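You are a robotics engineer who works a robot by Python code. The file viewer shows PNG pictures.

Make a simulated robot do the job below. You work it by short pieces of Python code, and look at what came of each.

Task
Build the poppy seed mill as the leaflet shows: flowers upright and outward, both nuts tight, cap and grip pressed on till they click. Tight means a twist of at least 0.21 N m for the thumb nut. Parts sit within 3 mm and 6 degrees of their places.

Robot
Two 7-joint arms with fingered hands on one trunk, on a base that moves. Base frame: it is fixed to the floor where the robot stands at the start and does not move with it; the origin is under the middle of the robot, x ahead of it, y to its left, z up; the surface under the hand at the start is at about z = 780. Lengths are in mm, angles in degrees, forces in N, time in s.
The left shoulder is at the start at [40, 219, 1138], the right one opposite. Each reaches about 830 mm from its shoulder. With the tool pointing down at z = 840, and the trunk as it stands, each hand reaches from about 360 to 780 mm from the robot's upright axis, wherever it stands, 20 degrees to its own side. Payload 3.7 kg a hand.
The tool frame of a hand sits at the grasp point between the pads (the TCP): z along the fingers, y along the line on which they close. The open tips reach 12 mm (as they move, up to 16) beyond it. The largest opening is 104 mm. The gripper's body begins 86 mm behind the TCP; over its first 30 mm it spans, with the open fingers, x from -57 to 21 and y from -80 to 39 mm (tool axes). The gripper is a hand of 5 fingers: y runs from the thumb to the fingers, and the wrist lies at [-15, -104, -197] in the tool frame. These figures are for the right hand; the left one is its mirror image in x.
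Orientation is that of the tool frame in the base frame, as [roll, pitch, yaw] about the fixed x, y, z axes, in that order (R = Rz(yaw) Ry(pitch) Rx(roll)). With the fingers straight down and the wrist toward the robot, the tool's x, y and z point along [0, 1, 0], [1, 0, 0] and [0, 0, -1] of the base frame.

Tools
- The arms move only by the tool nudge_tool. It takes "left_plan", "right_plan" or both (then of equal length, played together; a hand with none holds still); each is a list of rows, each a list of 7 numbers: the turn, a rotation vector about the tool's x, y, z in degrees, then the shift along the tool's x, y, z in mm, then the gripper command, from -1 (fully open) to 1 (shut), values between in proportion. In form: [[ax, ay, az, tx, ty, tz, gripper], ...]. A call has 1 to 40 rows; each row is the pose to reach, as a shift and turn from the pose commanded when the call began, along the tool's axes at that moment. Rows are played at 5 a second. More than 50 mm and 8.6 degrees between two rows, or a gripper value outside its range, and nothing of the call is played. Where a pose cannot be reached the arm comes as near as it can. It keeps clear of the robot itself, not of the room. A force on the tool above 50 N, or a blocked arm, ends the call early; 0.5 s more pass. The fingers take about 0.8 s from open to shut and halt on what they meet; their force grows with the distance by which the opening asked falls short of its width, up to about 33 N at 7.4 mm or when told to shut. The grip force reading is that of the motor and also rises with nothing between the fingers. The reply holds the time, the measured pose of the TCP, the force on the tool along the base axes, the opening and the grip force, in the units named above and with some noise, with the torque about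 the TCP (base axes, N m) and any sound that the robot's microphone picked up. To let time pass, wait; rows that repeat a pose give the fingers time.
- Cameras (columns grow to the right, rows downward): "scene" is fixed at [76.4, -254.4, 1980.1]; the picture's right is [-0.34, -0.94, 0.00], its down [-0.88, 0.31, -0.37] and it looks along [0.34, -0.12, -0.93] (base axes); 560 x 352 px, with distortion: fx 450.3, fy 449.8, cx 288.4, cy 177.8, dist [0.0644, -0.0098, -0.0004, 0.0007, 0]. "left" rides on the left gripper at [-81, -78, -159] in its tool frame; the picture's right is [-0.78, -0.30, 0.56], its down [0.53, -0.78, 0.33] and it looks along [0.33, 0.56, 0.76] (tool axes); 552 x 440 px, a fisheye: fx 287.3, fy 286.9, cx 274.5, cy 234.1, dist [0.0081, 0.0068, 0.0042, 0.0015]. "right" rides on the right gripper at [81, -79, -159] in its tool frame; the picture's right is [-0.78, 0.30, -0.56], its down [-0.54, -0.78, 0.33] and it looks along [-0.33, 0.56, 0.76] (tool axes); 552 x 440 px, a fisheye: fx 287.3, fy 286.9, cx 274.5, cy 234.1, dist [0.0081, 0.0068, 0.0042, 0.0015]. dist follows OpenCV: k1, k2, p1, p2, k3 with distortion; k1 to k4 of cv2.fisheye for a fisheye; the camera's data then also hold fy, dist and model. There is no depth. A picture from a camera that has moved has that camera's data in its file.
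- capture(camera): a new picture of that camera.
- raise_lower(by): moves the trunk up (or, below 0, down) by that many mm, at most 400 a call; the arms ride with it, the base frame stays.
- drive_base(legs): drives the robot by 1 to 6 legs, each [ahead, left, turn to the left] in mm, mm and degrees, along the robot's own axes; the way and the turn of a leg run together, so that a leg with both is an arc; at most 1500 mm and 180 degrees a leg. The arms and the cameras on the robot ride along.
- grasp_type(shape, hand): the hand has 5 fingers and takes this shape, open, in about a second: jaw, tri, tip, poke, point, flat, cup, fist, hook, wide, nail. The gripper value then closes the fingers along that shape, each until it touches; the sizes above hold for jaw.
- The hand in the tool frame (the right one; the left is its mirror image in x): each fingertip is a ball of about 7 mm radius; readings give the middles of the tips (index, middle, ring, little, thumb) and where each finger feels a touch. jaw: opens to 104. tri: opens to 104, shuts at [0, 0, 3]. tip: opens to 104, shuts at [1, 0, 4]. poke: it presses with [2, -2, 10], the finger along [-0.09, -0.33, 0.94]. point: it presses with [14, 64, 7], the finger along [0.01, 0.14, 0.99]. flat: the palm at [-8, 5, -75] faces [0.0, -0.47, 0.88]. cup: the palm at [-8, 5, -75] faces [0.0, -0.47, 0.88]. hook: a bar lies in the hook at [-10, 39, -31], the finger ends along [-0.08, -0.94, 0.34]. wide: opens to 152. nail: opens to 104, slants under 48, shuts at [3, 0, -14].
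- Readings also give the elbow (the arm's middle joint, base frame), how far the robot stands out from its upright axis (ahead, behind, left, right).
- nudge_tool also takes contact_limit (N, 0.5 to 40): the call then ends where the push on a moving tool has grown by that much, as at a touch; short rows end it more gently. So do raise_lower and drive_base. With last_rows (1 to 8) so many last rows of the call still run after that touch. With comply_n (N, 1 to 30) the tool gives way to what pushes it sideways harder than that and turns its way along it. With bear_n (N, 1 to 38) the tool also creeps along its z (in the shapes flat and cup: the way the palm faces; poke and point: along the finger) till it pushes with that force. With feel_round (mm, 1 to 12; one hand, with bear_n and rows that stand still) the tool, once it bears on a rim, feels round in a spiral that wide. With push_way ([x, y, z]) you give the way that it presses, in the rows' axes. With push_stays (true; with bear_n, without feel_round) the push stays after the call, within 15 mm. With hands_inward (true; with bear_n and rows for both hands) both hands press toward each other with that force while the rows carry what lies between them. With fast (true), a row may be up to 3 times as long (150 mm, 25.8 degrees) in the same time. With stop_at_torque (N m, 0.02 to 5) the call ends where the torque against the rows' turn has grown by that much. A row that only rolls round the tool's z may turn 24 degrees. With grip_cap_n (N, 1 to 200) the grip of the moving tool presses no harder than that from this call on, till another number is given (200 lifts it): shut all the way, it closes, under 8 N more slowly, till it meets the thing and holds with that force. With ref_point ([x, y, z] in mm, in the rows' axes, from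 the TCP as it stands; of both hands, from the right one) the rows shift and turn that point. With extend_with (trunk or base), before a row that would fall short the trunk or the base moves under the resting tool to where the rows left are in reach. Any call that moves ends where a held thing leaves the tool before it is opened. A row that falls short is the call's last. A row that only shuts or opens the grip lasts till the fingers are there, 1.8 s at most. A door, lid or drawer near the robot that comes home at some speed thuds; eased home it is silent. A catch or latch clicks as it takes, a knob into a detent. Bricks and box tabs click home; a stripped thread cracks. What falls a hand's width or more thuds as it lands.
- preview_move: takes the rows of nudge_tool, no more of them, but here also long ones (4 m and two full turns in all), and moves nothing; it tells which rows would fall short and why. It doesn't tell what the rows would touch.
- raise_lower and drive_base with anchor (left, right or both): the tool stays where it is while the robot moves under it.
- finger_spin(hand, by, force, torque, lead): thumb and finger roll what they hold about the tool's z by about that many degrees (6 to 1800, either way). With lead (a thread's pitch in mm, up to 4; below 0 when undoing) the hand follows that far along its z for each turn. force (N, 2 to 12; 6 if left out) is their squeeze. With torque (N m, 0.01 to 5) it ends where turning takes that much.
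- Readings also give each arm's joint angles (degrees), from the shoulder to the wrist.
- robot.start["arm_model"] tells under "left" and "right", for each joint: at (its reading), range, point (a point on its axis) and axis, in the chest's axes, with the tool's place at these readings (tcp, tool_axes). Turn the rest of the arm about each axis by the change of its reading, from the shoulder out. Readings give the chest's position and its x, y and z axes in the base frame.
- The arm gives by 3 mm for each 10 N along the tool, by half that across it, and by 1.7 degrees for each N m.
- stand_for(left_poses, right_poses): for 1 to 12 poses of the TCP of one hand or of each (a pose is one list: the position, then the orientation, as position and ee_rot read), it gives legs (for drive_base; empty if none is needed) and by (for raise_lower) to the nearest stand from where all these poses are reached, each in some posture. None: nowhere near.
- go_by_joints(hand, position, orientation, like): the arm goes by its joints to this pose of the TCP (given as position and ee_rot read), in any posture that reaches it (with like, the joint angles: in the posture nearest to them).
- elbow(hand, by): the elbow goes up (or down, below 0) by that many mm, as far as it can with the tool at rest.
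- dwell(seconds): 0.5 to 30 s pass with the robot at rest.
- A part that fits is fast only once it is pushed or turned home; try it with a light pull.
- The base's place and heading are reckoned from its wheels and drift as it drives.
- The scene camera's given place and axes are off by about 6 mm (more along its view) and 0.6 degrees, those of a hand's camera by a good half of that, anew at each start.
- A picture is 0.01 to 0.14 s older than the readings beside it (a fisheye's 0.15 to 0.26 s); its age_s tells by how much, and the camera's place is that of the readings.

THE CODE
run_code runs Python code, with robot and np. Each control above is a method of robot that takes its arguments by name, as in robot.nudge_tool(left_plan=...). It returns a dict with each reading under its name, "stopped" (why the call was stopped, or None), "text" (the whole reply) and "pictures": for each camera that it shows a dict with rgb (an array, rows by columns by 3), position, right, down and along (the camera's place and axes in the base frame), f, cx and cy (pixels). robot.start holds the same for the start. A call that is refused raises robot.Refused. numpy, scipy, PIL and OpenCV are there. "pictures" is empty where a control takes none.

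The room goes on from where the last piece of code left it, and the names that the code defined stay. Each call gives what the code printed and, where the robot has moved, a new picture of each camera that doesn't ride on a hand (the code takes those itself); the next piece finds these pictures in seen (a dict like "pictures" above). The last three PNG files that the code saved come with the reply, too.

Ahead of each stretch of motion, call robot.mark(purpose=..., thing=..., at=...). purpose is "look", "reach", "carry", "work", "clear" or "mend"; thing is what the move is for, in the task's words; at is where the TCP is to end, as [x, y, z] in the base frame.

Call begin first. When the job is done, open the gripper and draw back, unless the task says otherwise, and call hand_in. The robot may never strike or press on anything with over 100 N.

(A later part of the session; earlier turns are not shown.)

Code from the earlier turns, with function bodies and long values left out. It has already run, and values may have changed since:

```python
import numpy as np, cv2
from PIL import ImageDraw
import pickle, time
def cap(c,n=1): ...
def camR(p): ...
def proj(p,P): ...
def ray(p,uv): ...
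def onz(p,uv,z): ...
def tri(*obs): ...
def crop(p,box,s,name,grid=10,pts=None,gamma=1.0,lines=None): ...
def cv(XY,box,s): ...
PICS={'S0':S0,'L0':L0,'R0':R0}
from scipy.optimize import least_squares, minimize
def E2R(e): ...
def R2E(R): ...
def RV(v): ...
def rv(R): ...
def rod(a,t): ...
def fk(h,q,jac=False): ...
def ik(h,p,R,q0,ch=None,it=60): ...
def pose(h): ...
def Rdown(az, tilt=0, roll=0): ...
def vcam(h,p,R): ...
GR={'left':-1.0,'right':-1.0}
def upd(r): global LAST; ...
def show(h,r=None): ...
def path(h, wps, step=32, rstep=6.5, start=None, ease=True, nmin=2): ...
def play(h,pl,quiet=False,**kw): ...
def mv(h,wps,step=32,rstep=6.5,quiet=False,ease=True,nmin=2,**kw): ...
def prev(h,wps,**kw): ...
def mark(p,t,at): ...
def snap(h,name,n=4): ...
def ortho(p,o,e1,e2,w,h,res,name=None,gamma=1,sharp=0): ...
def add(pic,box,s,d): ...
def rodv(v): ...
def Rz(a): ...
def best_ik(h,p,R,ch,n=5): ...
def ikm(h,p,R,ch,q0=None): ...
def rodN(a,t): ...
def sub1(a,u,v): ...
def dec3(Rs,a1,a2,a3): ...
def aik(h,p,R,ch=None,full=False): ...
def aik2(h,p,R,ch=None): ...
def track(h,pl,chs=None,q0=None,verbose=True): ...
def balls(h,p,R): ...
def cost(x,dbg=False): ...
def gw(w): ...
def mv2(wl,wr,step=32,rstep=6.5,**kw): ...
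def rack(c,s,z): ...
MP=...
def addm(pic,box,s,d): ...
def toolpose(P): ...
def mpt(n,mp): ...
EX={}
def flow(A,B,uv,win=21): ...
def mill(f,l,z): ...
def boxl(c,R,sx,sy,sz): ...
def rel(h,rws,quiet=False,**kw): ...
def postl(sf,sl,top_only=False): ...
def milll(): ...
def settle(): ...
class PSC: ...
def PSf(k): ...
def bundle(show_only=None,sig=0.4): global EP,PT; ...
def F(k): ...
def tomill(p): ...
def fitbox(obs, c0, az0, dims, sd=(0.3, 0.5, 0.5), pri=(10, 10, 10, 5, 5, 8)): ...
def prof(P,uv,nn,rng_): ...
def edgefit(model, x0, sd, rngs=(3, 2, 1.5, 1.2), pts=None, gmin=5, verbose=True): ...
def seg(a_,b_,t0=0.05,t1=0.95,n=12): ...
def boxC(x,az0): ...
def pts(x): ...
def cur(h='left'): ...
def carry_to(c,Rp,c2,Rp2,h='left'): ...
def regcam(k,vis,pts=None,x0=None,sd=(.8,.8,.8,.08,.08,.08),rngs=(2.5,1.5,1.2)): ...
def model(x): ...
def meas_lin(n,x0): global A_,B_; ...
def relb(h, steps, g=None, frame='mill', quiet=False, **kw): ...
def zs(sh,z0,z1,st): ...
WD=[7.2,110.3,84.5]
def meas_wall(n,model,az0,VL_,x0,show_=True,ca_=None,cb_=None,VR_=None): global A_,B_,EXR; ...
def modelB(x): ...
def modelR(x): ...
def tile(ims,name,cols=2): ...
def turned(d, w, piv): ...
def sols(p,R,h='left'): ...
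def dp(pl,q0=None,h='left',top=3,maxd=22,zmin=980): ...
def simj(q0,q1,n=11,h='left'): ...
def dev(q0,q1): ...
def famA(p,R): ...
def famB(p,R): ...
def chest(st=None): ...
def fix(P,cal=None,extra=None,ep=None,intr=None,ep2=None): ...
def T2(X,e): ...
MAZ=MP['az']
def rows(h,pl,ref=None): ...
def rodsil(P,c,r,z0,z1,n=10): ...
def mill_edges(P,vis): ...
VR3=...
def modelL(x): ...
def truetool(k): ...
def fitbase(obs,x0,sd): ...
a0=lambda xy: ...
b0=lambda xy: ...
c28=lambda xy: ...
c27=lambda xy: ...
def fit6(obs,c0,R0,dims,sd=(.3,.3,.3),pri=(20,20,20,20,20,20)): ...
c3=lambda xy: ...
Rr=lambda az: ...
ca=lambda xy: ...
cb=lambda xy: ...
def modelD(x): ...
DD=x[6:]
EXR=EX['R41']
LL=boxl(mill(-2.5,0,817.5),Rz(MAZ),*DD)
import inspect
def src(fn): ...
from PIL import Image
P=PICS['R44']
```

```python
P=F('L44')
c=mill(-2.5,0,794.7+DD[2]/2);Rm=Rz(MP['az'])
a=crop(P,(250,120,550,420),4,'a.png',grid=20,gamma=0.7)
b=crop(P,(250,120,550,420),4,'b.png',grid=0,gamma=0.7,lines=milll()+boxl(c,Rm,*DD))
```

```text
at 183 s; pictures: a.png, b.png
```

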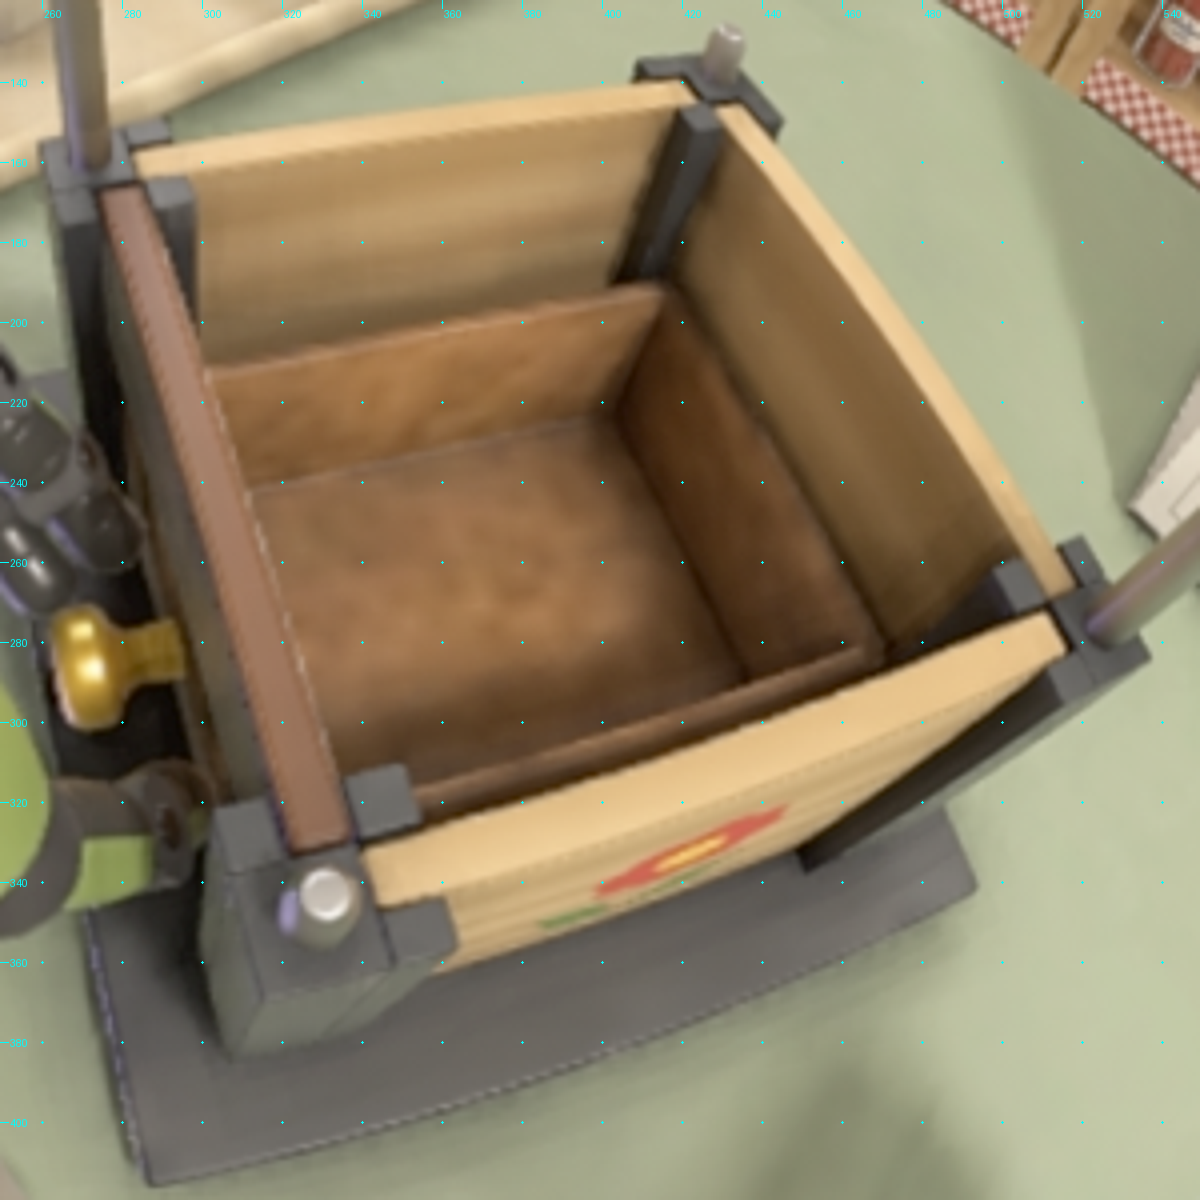

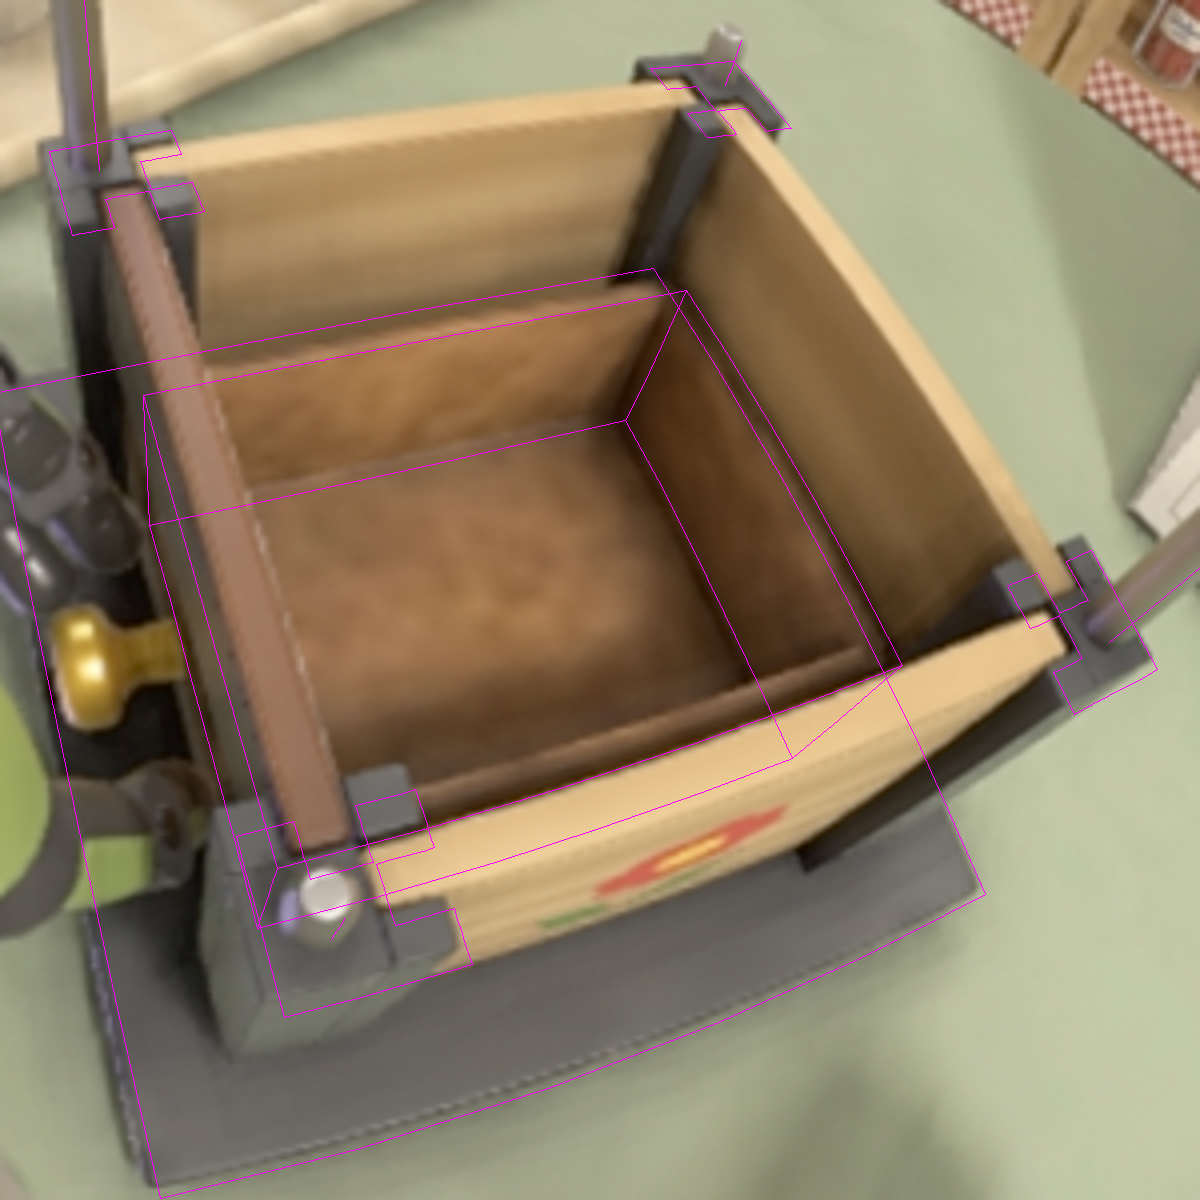

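```python
snap('left','L45',6);snap('right','R45',6)
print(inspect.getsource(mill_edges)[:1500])
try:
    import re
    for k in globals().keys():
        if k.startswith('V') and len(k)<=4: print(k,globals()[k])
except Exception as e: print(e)
PR=regcam('R45',VR3,x0=EXR,sd=(1.5,1.5,1.5,.12,.12,.12))
P=F('L45')
b=crop(P,(250,120,550,420),4,'a.png',grid=0,gamma=0.7,lines=milll())
b=crop(fix(PICS['R45'],extra=EXR),(0,90,230,360),4,'b.png',grid=0,gamma=0.7,lines=milll())
```

```text
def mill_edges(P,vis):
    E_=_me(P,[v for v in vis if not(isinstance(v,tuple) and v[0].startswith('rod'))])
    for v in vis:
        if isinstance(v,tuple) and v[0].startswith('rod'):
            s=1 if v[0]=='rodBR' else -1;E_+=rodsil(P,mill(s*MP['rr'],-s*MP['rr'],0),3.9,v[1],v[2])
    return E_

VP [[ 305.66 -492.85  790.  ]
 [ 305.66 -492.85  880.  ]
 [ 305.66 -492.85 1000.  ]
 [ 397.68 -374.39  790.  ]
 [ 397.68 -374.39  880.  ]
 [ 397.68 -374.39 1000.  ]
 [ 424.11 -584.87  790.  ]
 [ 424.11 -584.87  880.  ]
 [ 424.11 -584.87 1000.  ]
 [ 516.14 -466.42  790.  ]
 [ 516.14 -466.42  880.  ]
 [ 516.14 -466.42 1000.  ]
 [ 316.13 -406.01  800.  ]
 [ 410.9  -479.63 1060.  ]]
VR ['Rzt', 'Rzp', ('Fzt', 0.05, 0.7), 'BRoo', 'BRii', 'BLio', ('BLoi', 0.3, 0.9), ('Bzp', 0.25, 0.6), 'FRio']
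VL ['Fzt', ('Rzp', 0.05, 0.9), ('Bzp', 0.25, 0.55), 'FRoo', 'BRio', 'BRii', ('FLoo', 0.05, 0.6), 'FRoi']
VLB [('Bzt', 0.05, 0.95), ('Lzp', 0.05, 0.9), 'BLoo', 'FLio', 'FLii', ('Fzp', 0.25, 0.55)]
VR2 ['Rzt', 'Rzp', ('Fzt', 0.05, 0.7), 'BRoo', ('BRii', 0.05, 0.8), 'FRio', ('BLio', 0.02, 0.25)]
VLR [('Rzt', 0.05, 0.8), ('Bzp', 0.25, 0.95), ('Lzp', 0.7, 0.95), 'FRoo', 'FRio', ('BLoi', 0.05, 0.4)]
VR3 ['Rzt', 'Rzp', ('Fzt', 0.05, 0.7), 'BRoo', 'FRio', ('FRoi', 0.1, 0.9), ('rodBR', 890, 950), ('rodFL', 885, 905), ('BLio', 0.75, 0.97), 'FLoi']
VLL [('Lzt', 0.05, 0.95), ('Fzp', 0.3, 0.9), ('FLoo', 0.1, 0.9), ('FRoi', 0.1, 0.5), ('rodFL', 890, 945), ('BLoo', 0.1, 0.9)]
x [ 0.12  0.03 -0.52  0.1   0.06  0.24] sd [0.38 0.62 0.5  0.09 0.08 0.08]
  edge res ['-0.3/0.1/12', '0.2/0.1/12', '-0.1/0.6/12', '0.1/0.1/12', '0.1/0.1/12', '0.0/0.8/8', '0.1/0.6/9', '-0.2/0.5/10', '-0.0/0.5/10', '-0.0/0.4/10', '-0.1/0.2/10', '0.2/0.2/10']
at 183 s; pictures: a.png, b.png
```

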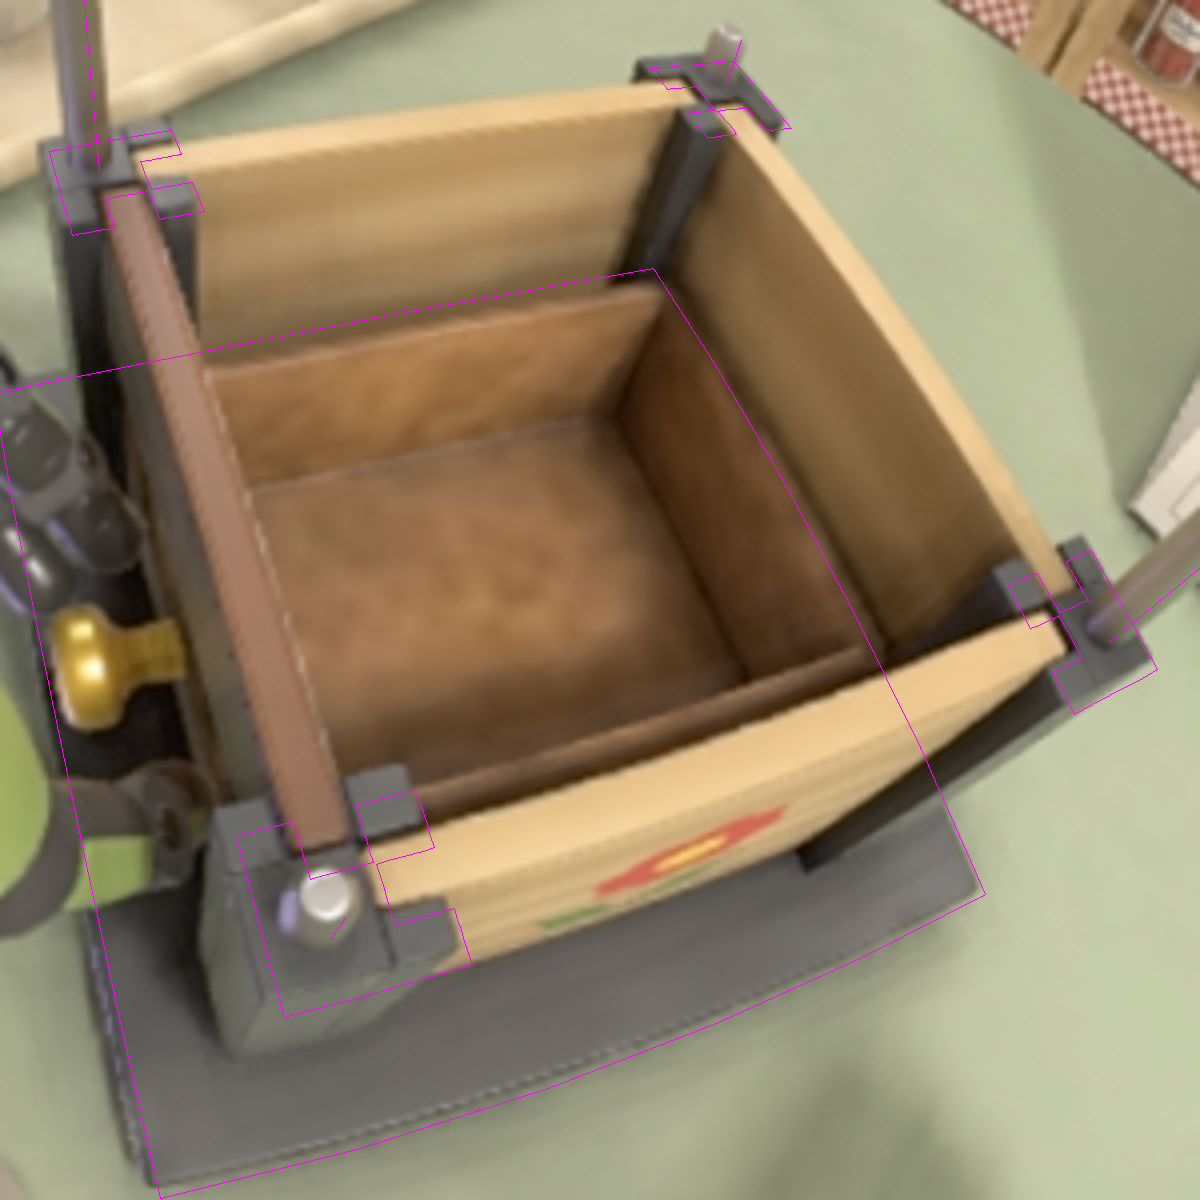

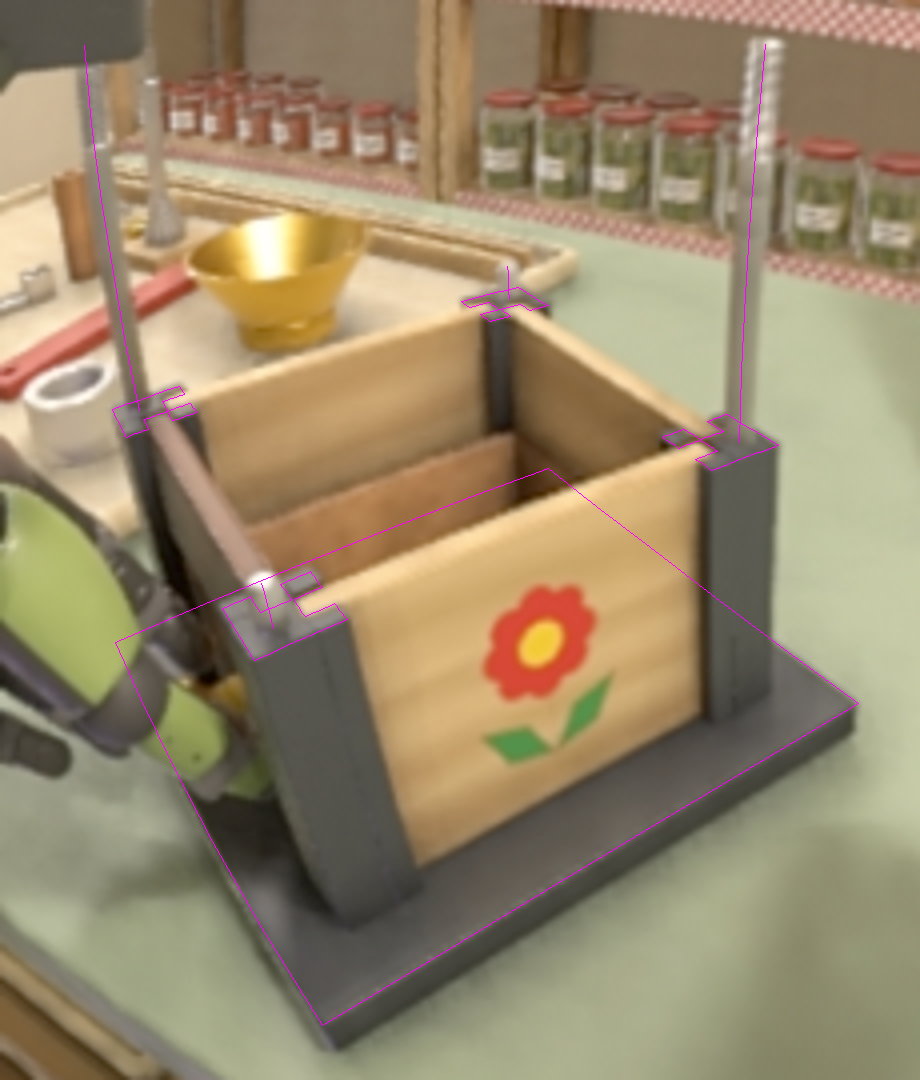

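```python
box=(250,120,550,420)
pts={'(-po,po,zq)':(38,143),'(pi,po,zq)':(637,60),'(po,pi,zq)':(781,122),'(po,-pi,zq)':(1083,538),'(po,-po,zq)':(1151,657),'(pi,-pi,zq)':(992,566),'(-pi,-po,zq)':(457,945),'(-pi,-pi,zq)':(404,765),'(-hp,-hp,zp)':(150,1185),'(hp,-hp,zp)':(975,886),'(-rr,-rr,zn)':(326,893),'(rr,rr,zn)':(729,33)}
pts={k:cv(v,box,4) for k,v in pts.items()}
def regpts(k,pts,sd=(3,3,3,.4,.4,.4)):
    P=PICS[k]
    s=least_squares(lambda x:np.r_[np.concatenate([(proj(fix(P,extra=x),mpt('m:'+n,MP))[0]-uv)/.5 for n,uv in pts.items()]),x/np.array(sd)],np.zeros(6),loss='soft_l1')
    print(s.x,(s.fun[:-6]*.5).round(1));EX[k]=s.x;return F(k)
P=regpts('L45',pts)
zt_=794.7+DD[2]
for n,xy in dict(BLout=(668,281),BLin=(661,295),BRin=(862,645),BRout=(886,662),Lout=(205,368),Lin=(212,380),Rin=(415,790),Rout=(420,812)).items():
    print(n,tomill(onz(P,cv(xy,box,4),zt_)))
for n,xy in dict(fBL=(607,415),fBR=(750,682),fL=(252,490)).items(): print(n,tomill(onz(P,cv(xy,box,4),794.7+4)))
c=mill(-2.5,0,794.7+DD[2]/2)
b=crop(P,box,4,'b.png',grid=0,gamma=0.7,lines=milll()+boxl(c,Rm,*DD))
a=crop(P,(390,165,490,305),8,'a.png',grid=10,gamma=0.55)
```

```text
[ 1.44  2.8  -1.19  0.19  0.08 -0.09] [ 0.6 -0.3  0.5  0.2 -0.3 -0.5 -1.  -0.3 -1.2 -0.5  0.7  1.3 -0.1 -0.6 -1.   0.9 -0.2  0.3  0.6 -0.1  0.5  0.3  0.2 -0.1]
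BLout [ 54.32  45.45 840.35]
BLin [ 50.55  42.14 840.35]
BRin [ 50.81 -41.26 840.35]
BRout [ 54.05 -45.76 840.35]
Lout [-47.3   45.33 840.35]
Lin [-46.78  42.24 840.35]
Rin [-36.58 -41.16 840.35]
Rout [-36.92 -44.71 840.35]
fBL [ 50.72  42.32 798.7 ]
fBR [ 52.86 -29.37 798.7 ]
fL [-36.88  42.94 798.7 ]
at 183 s; pictures: b.png, a.png
```

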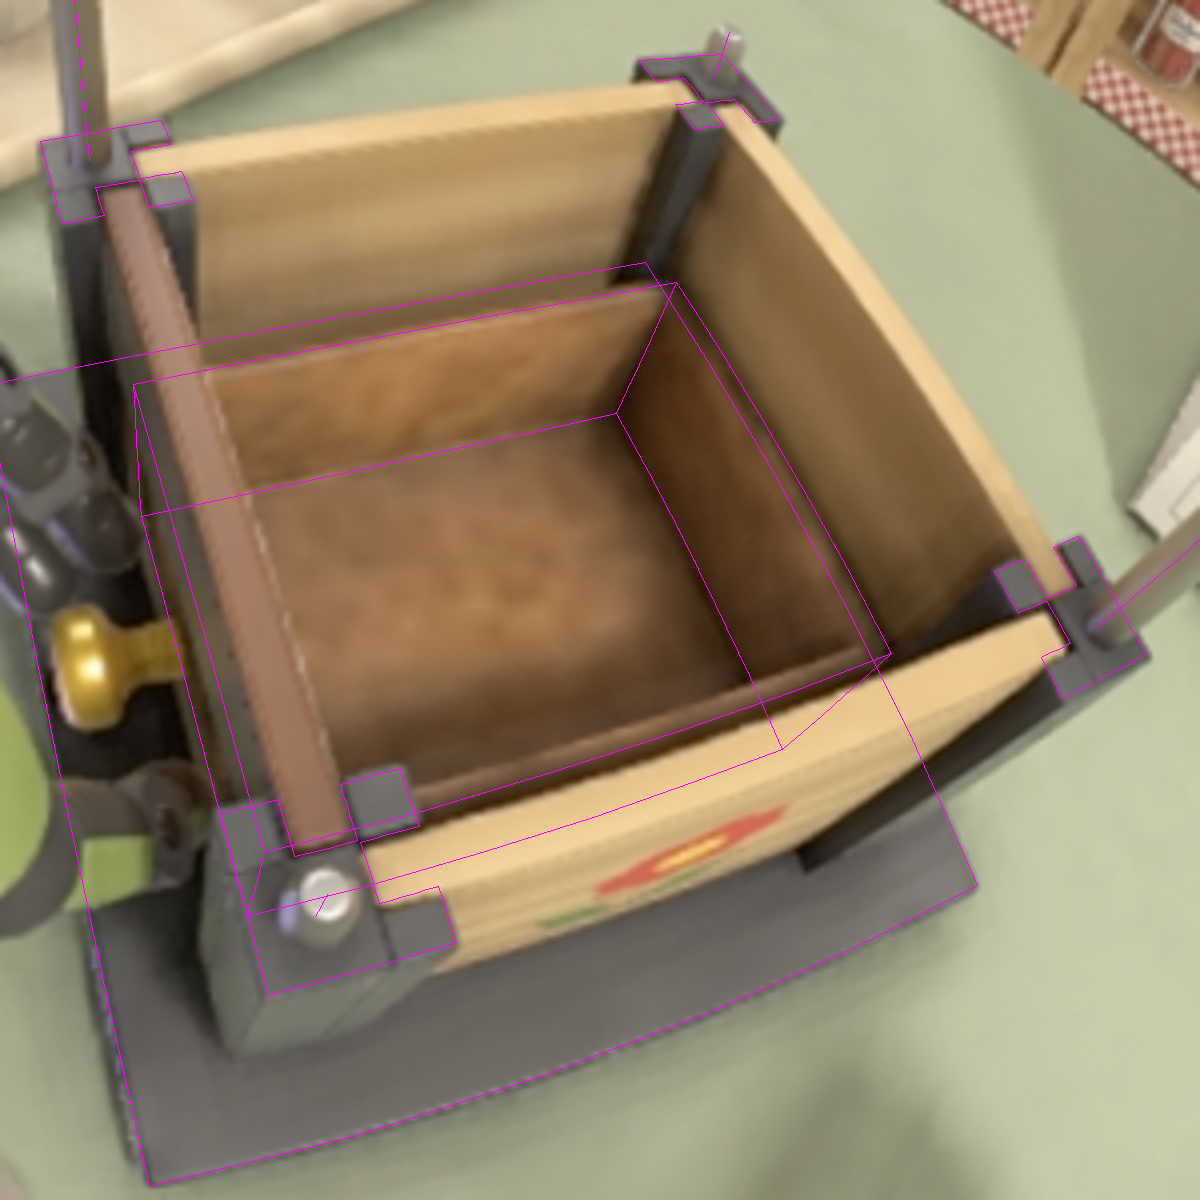

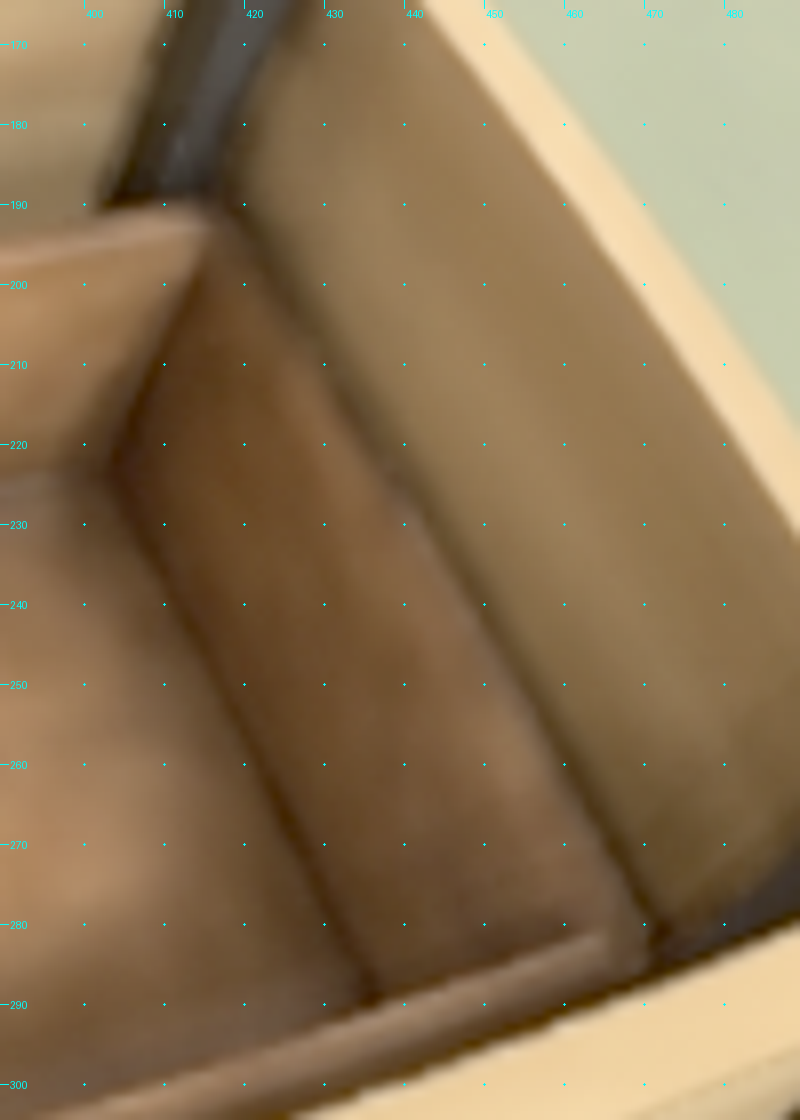

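```python
print(WD, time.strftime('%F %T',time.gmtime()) if 'time' in globals() else None)
dc=np.array([579,97,795.])
L=[]
for k,P in PICS.items():
    try:
        Q=F(k);uv=proj(Q,dc)[0];d=np.linalg.norm(Q['position']-dc);H,W=P['rgb'].shape[:2]
        if 0<uv[0]<W and 0<uv[1]<H and (dc-Q['position'])@Q['along']>0: L.append((round(d),k,uv.round().tolist(),Q['position'].round().tolist()))
    except Exception as e: pass
for l in sorted(L)[:14]: print(l)
ims=[]
for d,k,uv,_ in sorted(L)[:6]:
    Q=F(k);r=int(287*115/d);s=max(2,int(round(280/r)))
    im=crop(Q,(uv[0]-r,uv[1]-r,uv[0]+r,uv[1]+r),s,None,grid=0,gamma=0.7).resize((520,520));ImageDraw.Draw(im).text((5,5),k);ims.append(im)
tile(ims,'a.png',3)
```

```text
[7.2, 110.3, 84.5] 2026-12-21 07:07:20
(469, 'L0', [343.0, 334.0], [499.0, -46.0, 1235.0])
(504, 'L27', [240.0, 337.0], [589.0, -231.0, 1178.0])
(660, 'R0', [50.0, 80.0], [258.0, -272.0, 1238.0])
(676, 'L43', [196.0, 59.0], [232.0, -443.0, 1005.0])
(682, 'L17', [508.0, 6.0], [589.0, -495.0, 1132.0])
(682, 'L40', [184.0, 75.0], [272.0, -473.0, 1011.0])
(684, 'L41', [178.0, 82.0], [287.0, -484.0, 1008.0])
(686, 'L44', [163.0, 69.0], [293.0, -489.0, 1006.0])
(689, 'L45', [163.0, 69.0], [291.0, -492.0, 1006.0])
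(696, 'L42', [160.0, 97.0], [333.0, -518.0, 1008.0])
(820, 'L21', [169.0, 158.0], [394.0, -628.0, 1133.0])
(831, 'L25', [162.0, 162.0], [378.0, -643.0, 1115.0])
(832, 'L22', [161.0, 166.0], [378.0, -642.0, 1119.0])
(832, 'L26', [165.0, 162.0], [381.0, -645.0, 1115.0])
at 183 s; pictures: a.png
```

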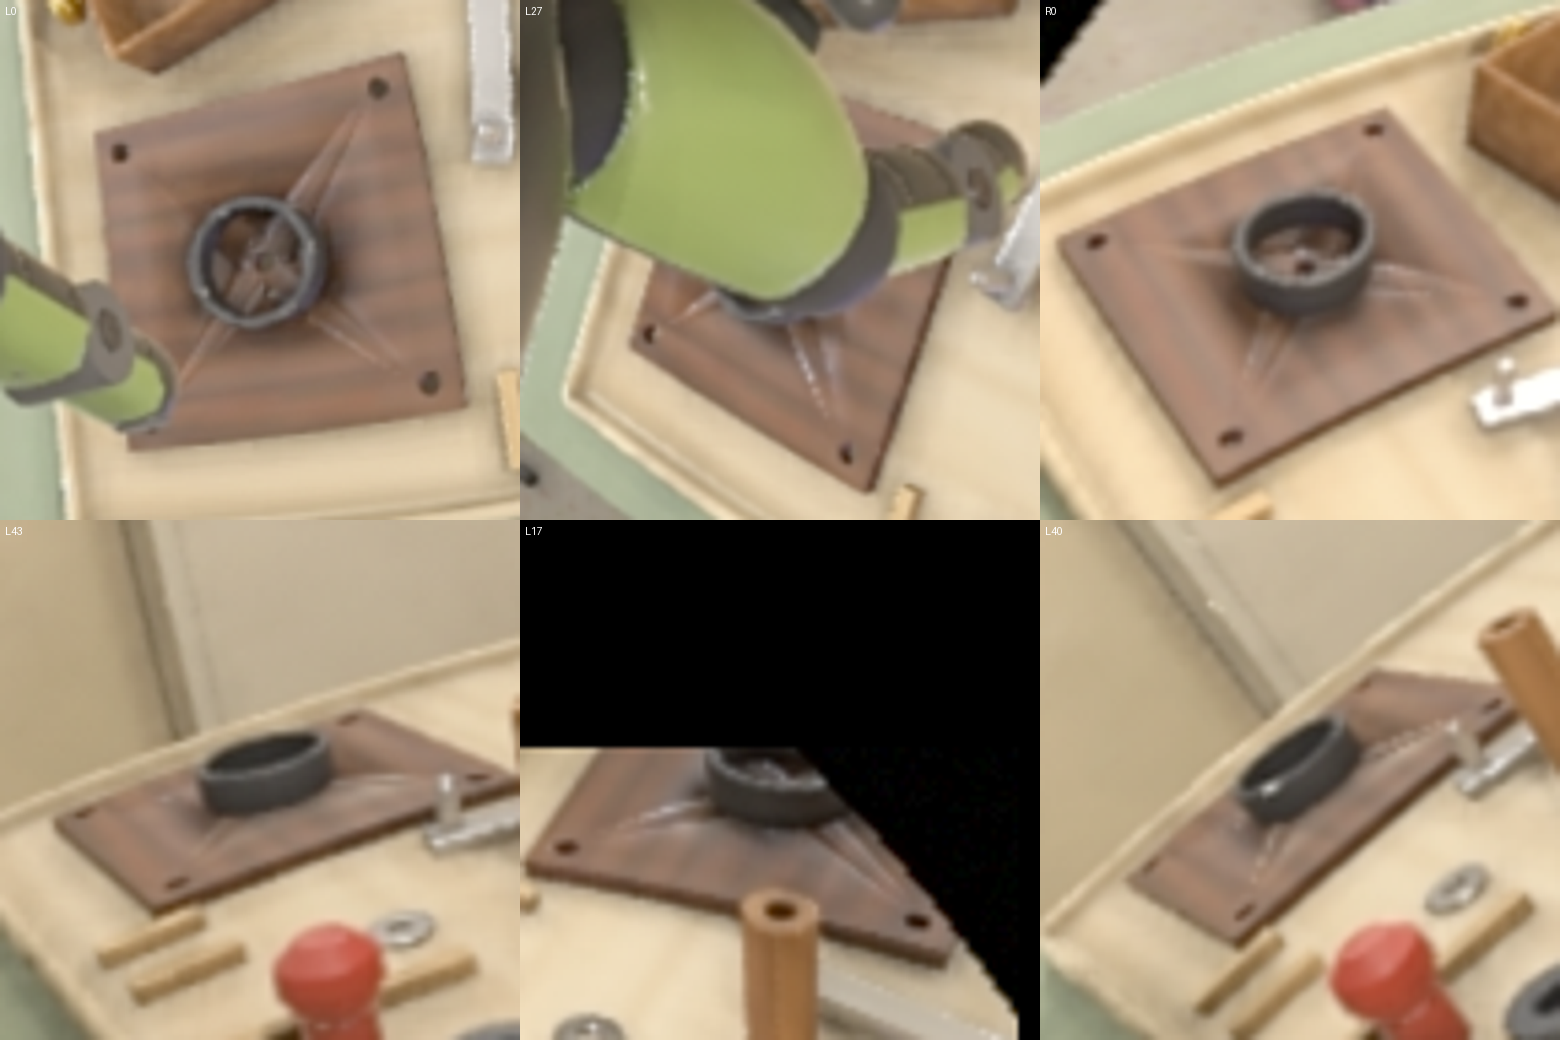

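```python
def circ(c,r,z=None,a0=0,a1=360,n=24):
    a=np.radians(np.linspace(a0,a1,n,endpoint=(a1-a0)<360));z=c[2] if z is None else z
    return np.c_[c[0]+r*np.cos(a),c[1]+r*np.sin(a),np.full(n,z)]
def circl(c,r,z=None): 
    X=circ(c,r,z,n=32);return np.vstack([X,X[:1]])
def camaz(P,c): v=P['position'][:2]-np.array(c[:2]);return np.degrees(np.arctan2(v[1],v[0]))
def deckl(x):
    cx,cy,az,h,zt,ro,ri,zc,rh=x[:9];R_=Rz(az);c=np.array([cx,cy,0.])
    V=lambda a,b,z:c+R_@np.array([a,b,0])+[0,0,z]
    L=[[V(h,h,zt),V(h,-h,zt),V(-h,-h,zt),V(-h,h,zt),V(h,h,zt)],circl(c,ro,zc),circl(c,ri,zc),circl(c,ro,zt)]
    return L+[circl(V(a*63,b*63,zt),rh) for a in(-1,1) for b in(-1,1)]
xd=np.array([579.2,97.1,-15.2,72,793.5,26,22,810,4.5])
ims=[]
for k in ['L0','R0','L43','L40']:
    Q=F(k);uv=proj(Q,dc)[0];d=np.linalg.norm(Q['position']-dc);r=int(287*115/d);s=int(round(380/r))
    ims.append(crop(Q,(uv[0]-r,uv[1]-r,uv[0]+r,uv[1]+r),s,None,grid=0,gamma=0.7,lines=deckl(xd)).resize((700,700)))
tile(ims,'a.png',2)
```

```text
at 183 s; pictures: a.png
```

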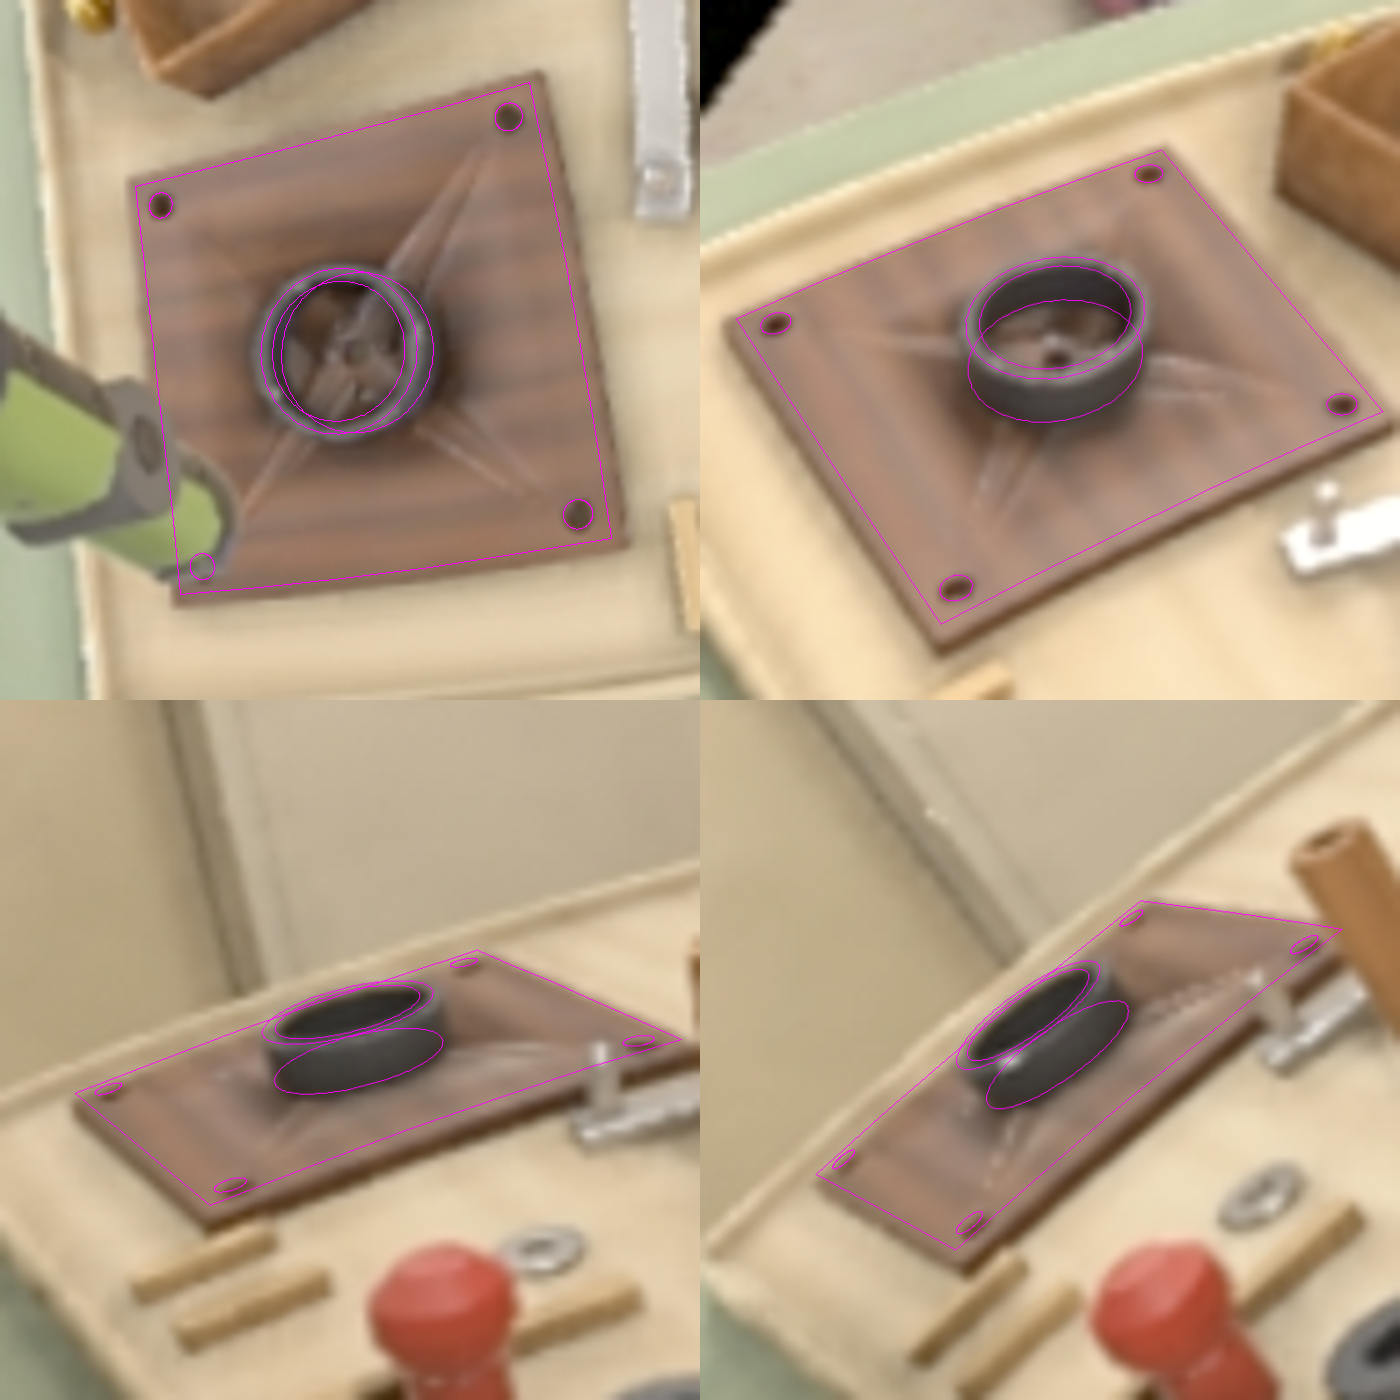

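```python
MAZ=MP['az']
for az in (-15,10,30,50):
    print('pick',az,[famA(np.array([579.2,97.1,z]),Rdown(az)) for z in (805,860,900)])
for az in (-83,-73,-63):
    print('place',az,[famA(mill(0,0,z),Rdown(az)) for z in (898,1010)])
p,R=pose('left')
w=[(p-R[:,2]*55,R,None),(mill(-165,40,915),Rdown(50,0,-15),None),(np.array([470,-150,915]),Rdown(40),None),(np.array([579.2,97.1,865]),Rdown(30),gw(80))]
prev('left',w)
print({k:v for k,v in LAST.items() if k not in('pictures','text')})
```

```text
pick -15 [(9, [108.0, 130.0, -138.0, 124.0, -154.0, 46.0, -119.0]), (14, [90.0, 126.0, -120.0, 130.0, -148.0, 46.0, -113.0]), (10, [97.0, 132.0, -114.0, 134.0, -136.0, 54.0, -126.0])]
pick 10 [(1, [109.0, 120.0, -144.0, 127.0, -163.0, 67.0, -83.0]), (10, [89.0, 118.0, -121.0, 134.0, -153.0, 68.0, -81.0]), (7, [96.0, 123.0, -116.0, 137.0, -146.0, 74.0, -92.0])]
pick 30 [(14, [-26.0, 107.0, -34.0, 126.0, -150.0, 64.0, -25.0]), (11, [95.0, 111.0, -125.0, 133.0, -148.0, 85.0, -63.0]), (8, [100.0, 115.0, -119.0, 136.0, -143.0, 91.0, -71.0])]
pick 50 [(21, [48.0, 93.0, -92.0, 123.0, -138.0, 83.0, -31.0]), (15, [98.0, 103.0, -126.0, 129.0, -137.0, 95.0, -44.0]), (12, [101.0, 106.0, -119.0, 132.0, -133.0, 102.0, -50.0])]
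place -83 [(37, [91.0, 24.0, -109.0, 85.0, -114.0, 42.0, -135.0]), (31, [108.0, 24.0, -113.0, 87.0, -96.0, 45.0, -141.0])]
place -73 [(41, [89.0, 23.0, -105.0, 87.0, -123.0, 50.0, -122.0]), (44, [100.0, 25.0, -100.0, 89.0, -109.0, 58.0, -128.0])]
place -63 [(38, [91.0, 21.0, -109.0, 87.0, -125.0, 55.0, -107.0]), (46, [97.0, 23.0, -96.0, 90.0, -116.0, 67.0, -117.0])]
26 every row is in reach
left fingertips at the last pose, as now bent (base frame): [[600.0, 106.0, 858.0], [592.0, 121.0, 858.0], [585.0, 136.0, 860.0], [579.0, 150.0, 873.0], [552.0, 85.0, 859.0]]
{'stopped': None, 't': 183.1, 'left_position': [348.9, -429.6, 823.6], 'left_ee_rot': [179.5, 31.8, 147.8], 'left_wrist_force': [-0.7, 1.3, -0.1], 'left_mean force': [-0.98, 1.0, 0.31], 'left_wrist_torque': [-0.02, 0.02, -0.06], 'left_grip_width': 36.0, 'left_gripper_force': 0.1, 'left_shape': 'jaw', 'left_fingertips': [[-6.5, 24.6, 4.0], [10.7, 26.0, 3.8], [27.4, 26.9, 0.8], [42.5, 29.0, -12.8], [-0.3, -27.7, 2.8]], 'left_touch': [None, None, None, None, [-2.8, -30.0, 11.8]], 'left_joint angles': [68.6, -11.8, -100.8, 56.4, -130.2, 114.1, 11.8], 'left_elbow': [338.0, -214.3, 1071.5], 'right_position': [304.4, -653.2, 888.0], 'right_ee_rot': [153.8, -28.4, 87.2], 'right_wrist_force': [0.7, 0.1, 0.3], 'right_mean force': [0.02, 0.22, 0.17], 'right_wrist_torque': [0.03, 0.03, 0.0], 'right_grip_width': 103.8, 'right_gripper_force': 0.0, 'right_shape': 'jaw', 'right_fingertips': [[5.9, 57.9, 2.6], [-11.4, 59.3, 4.1], [-28.0, 59.2, -0.1], [-42.8, 57.3, -19.2], [-0.5, -59.3, 2.0]], 'right_joint angles': [55.1, 18.7, -21.0, 34.8, 93.5, -67.9, -52.0], 'right_elbow': [-36.3, -467.5, 1030.8], 'trunk travel left (down, up)': [-423.0, 48.0], 'robot x, y, heading': [32.4, -41.7, -52.4], 'stands out': [734.0, 326.0, 281.0, 404.0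], 'chest position': [32.2, -43.6, 1186.5], 'chest axes': [[0.6112, -0.7915, -0.003], [0.7915, 0.6112, 0.0016], [0.0005, -0.0033, 1.0]]}
at 183 s; pictures: scene
```

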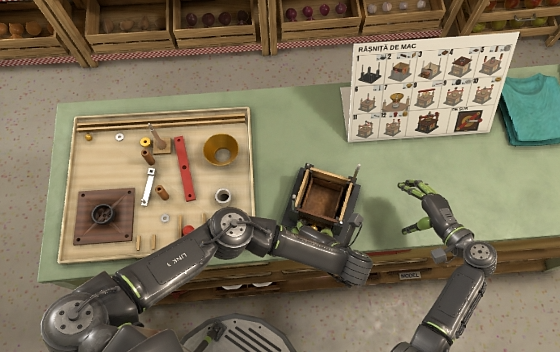

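```python
p,R=pose('left')
tgt=np.array([579.2,97.1,850.])
mark('reach','deck (top plate with collar)',tgt)
w=[(p-R[:,2]*55,R,None),(mill(-160,45,915),Rdown(52,0,-15),None),(np.array([480,-150,915]),Rdown(44),gw(80)),(np.array([572,60,880]),Rdown(40),None),(tgt,Rdown(40),None)]
mv('left',w,step=36)
upd(robot.grasp_type(shape='tri',hand='left'));GR['left']=-1;show('left');print(LAST['left_fingertips'])
snap('left','L46',6)
P=F('L46');xd=np.array([579.2,97.1,-15.2,75,793.5,27,22,809.5,4.5])
crop(P,(0,0,552,440),2,'a.png',grid=0,gamma=0.7,lines=deckl(xd))
```

```text
t 188.9 stop None | left [575.2, 97.6, 846.6] [-179.7, 0.1, 130.4] F [-0.2, -0.6, -0.1] T [-0.01, 0.0, 0.01] w 82.1 gf 0.1
    left joints allow a turn about the tool's z of : [190.0, -260.0]
t 189.8 stop None | left [575.2, 97.7, 846.6] [-179.7, 0.0, 130.4] F [0.2, 0.7, 0.2] T [0.0, -0.03, 0.0] w 96.5 gf 0.1
[[-7.9, 54.7, 3.6], [8.1, 59.4, 3.7], [24.4, -6.3, -51.7], [35.8, -8.8, -57.1], [-0.2, -59.4, 0.2]]
at 192 s; pictures: scene, a.png
```

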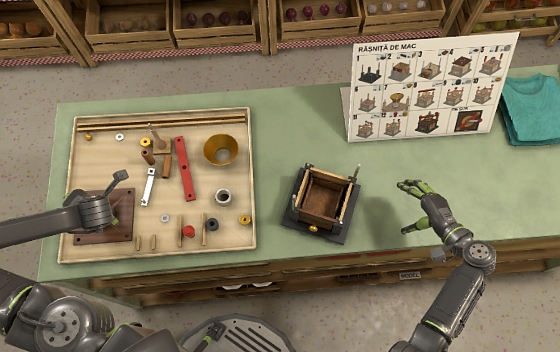

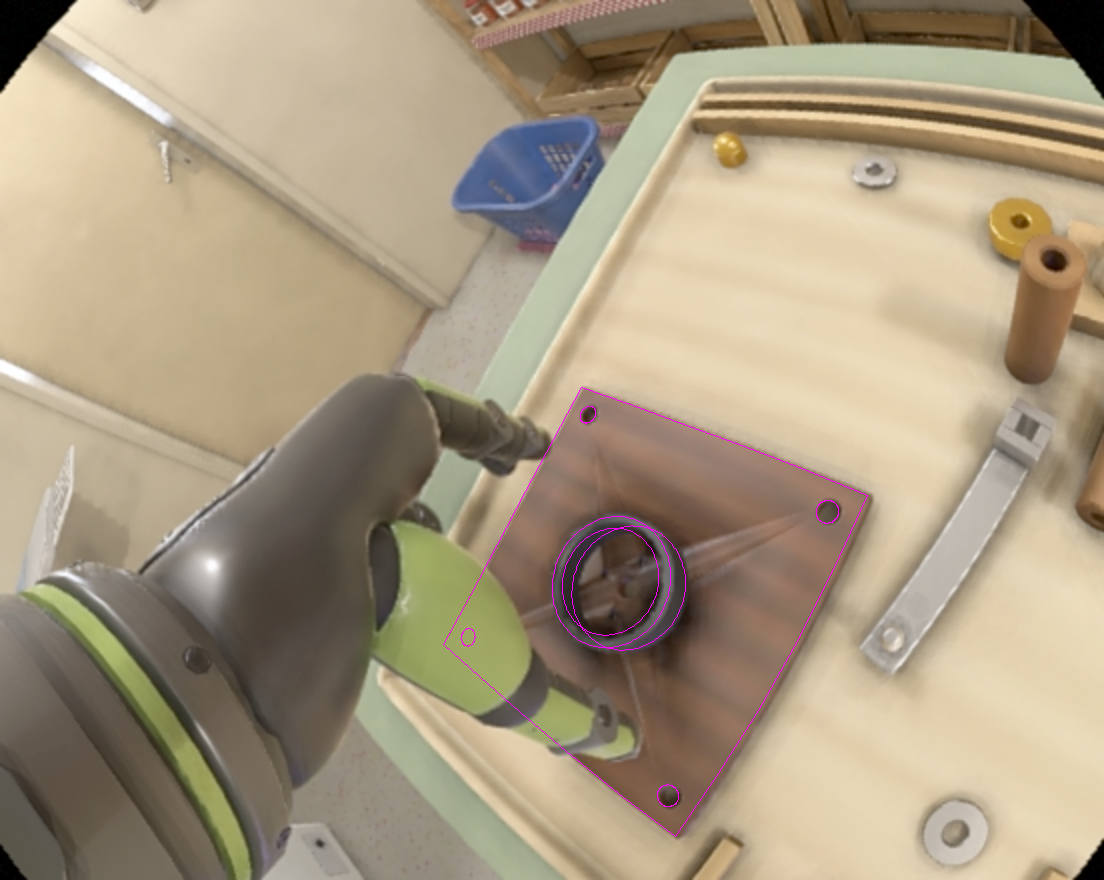

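```python
def deckF(x):
    c=np.array(x[:3]);R_=Rz(x[3])@rodv([x[4],x[5],0]);return c,R_
DK=dict(h=75.,hh=63.,rh=4.5,ro=27.,ri=22.,hc=16.,t=7.)
def deckE(c,R_,holes,edges,collar=(),d=None):
    d=d or DK;T=lambda X:c+np.asarray(X)@R_.T;E=[]
    for a,b in holes: E.append(T(circ([a*d['hh'],b*d['hh'],0],d['rh'],n=12)))
    for (a,b),(a2,b2),t0,t1 in edges: E.append(T(seg([a*d['h'],b*d['h'],0],[a2*d['h'],b2*d['h'],0],t0,t1,14)))
    for r,z,a0,a1 in collar: E.append(T(circ([0,0,0],d[r],d['hc'] if z else 0,a0,a1,14)))
    return E
def deckL(c,R_,d=None):
    d=d or DK;T=lambda X:c+np.asarray(X)@R_.T;h=d['h']
    return [T([[h,h,0],[h,-h,0],[-h,-h,0],[-h,h,0],[h,h,0]]),T(circl([0,0,0],d['ro'],d['hc'])),T(circl([0,0,0],d['ri'],d['hc']))]+[T(circl([a*d['hh'],b*d['hh'],0],d['rh'])) for a in(-1,1) for b in(-1,1)]
P=F('L46')
def mo(x):
    c,R_=deckF(np.r_[x[:4],0,0]);d=dict(DK,h=x[4],rh=x[5],ro=x[6],ri=x[7],hc=x[8])
    return [(P,e) for e in deckE(c,R_,[(1,1),(1,-1),(-1,-1)],[((1,1),(1,-1),.05,.95),((1,1),(-1,1),.2,.55),((-1,-1),(-1,1),.03,.2)],[('ri',1,-160,160),('ro',1,60,170),('ro',0,-150,-60)],d)]
x=edgefit(mo,[579.2,97.1,793.5,-15.2,75,4.5,27,22,16],[3,3,2,1,2,1,2,2,2])
c,R_=deckF(np.r_[x[:4],0,0]);d=dict(DK,h=x[4],rh=x[5],ro=x[6],ri=x[7],hc=x[8])
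a=crop(P,(265,245,355,335),8,None,grid=0,gamma=0.6)
b=crop(P,(265,245,355,335),8,None,grid=0,gamma=0.6,lines=deckL(c,R_,d))
a2=crop(P,(395,237,440,282),16,None,grid=0,gamma=0.6)
b2=crop(P,(315,378,360,423),16,None,grid=0,gamma=0.6)
tile([a,b,a2,b2],'a.png',2)
```

```text
x [579.16  96.04 793.37 -15.18  75.73   4.59  27.45  23.4   16.93] sd [0.1  0.22 0.41 0.09 0.18 0.12 0.17 0.16 0.39]
  edge res ['-0.2/0.2/12', '0.3/0.3/12', '-0.2/0.4/12', '-0.1/0.2/14', '-0.2/0.4/14', '-0.1/0.0/14', '0.1/0.5/13', '-0.0/0.9/14', '-0.0/0.2/13']
at 192 s; pictures: a.png
```

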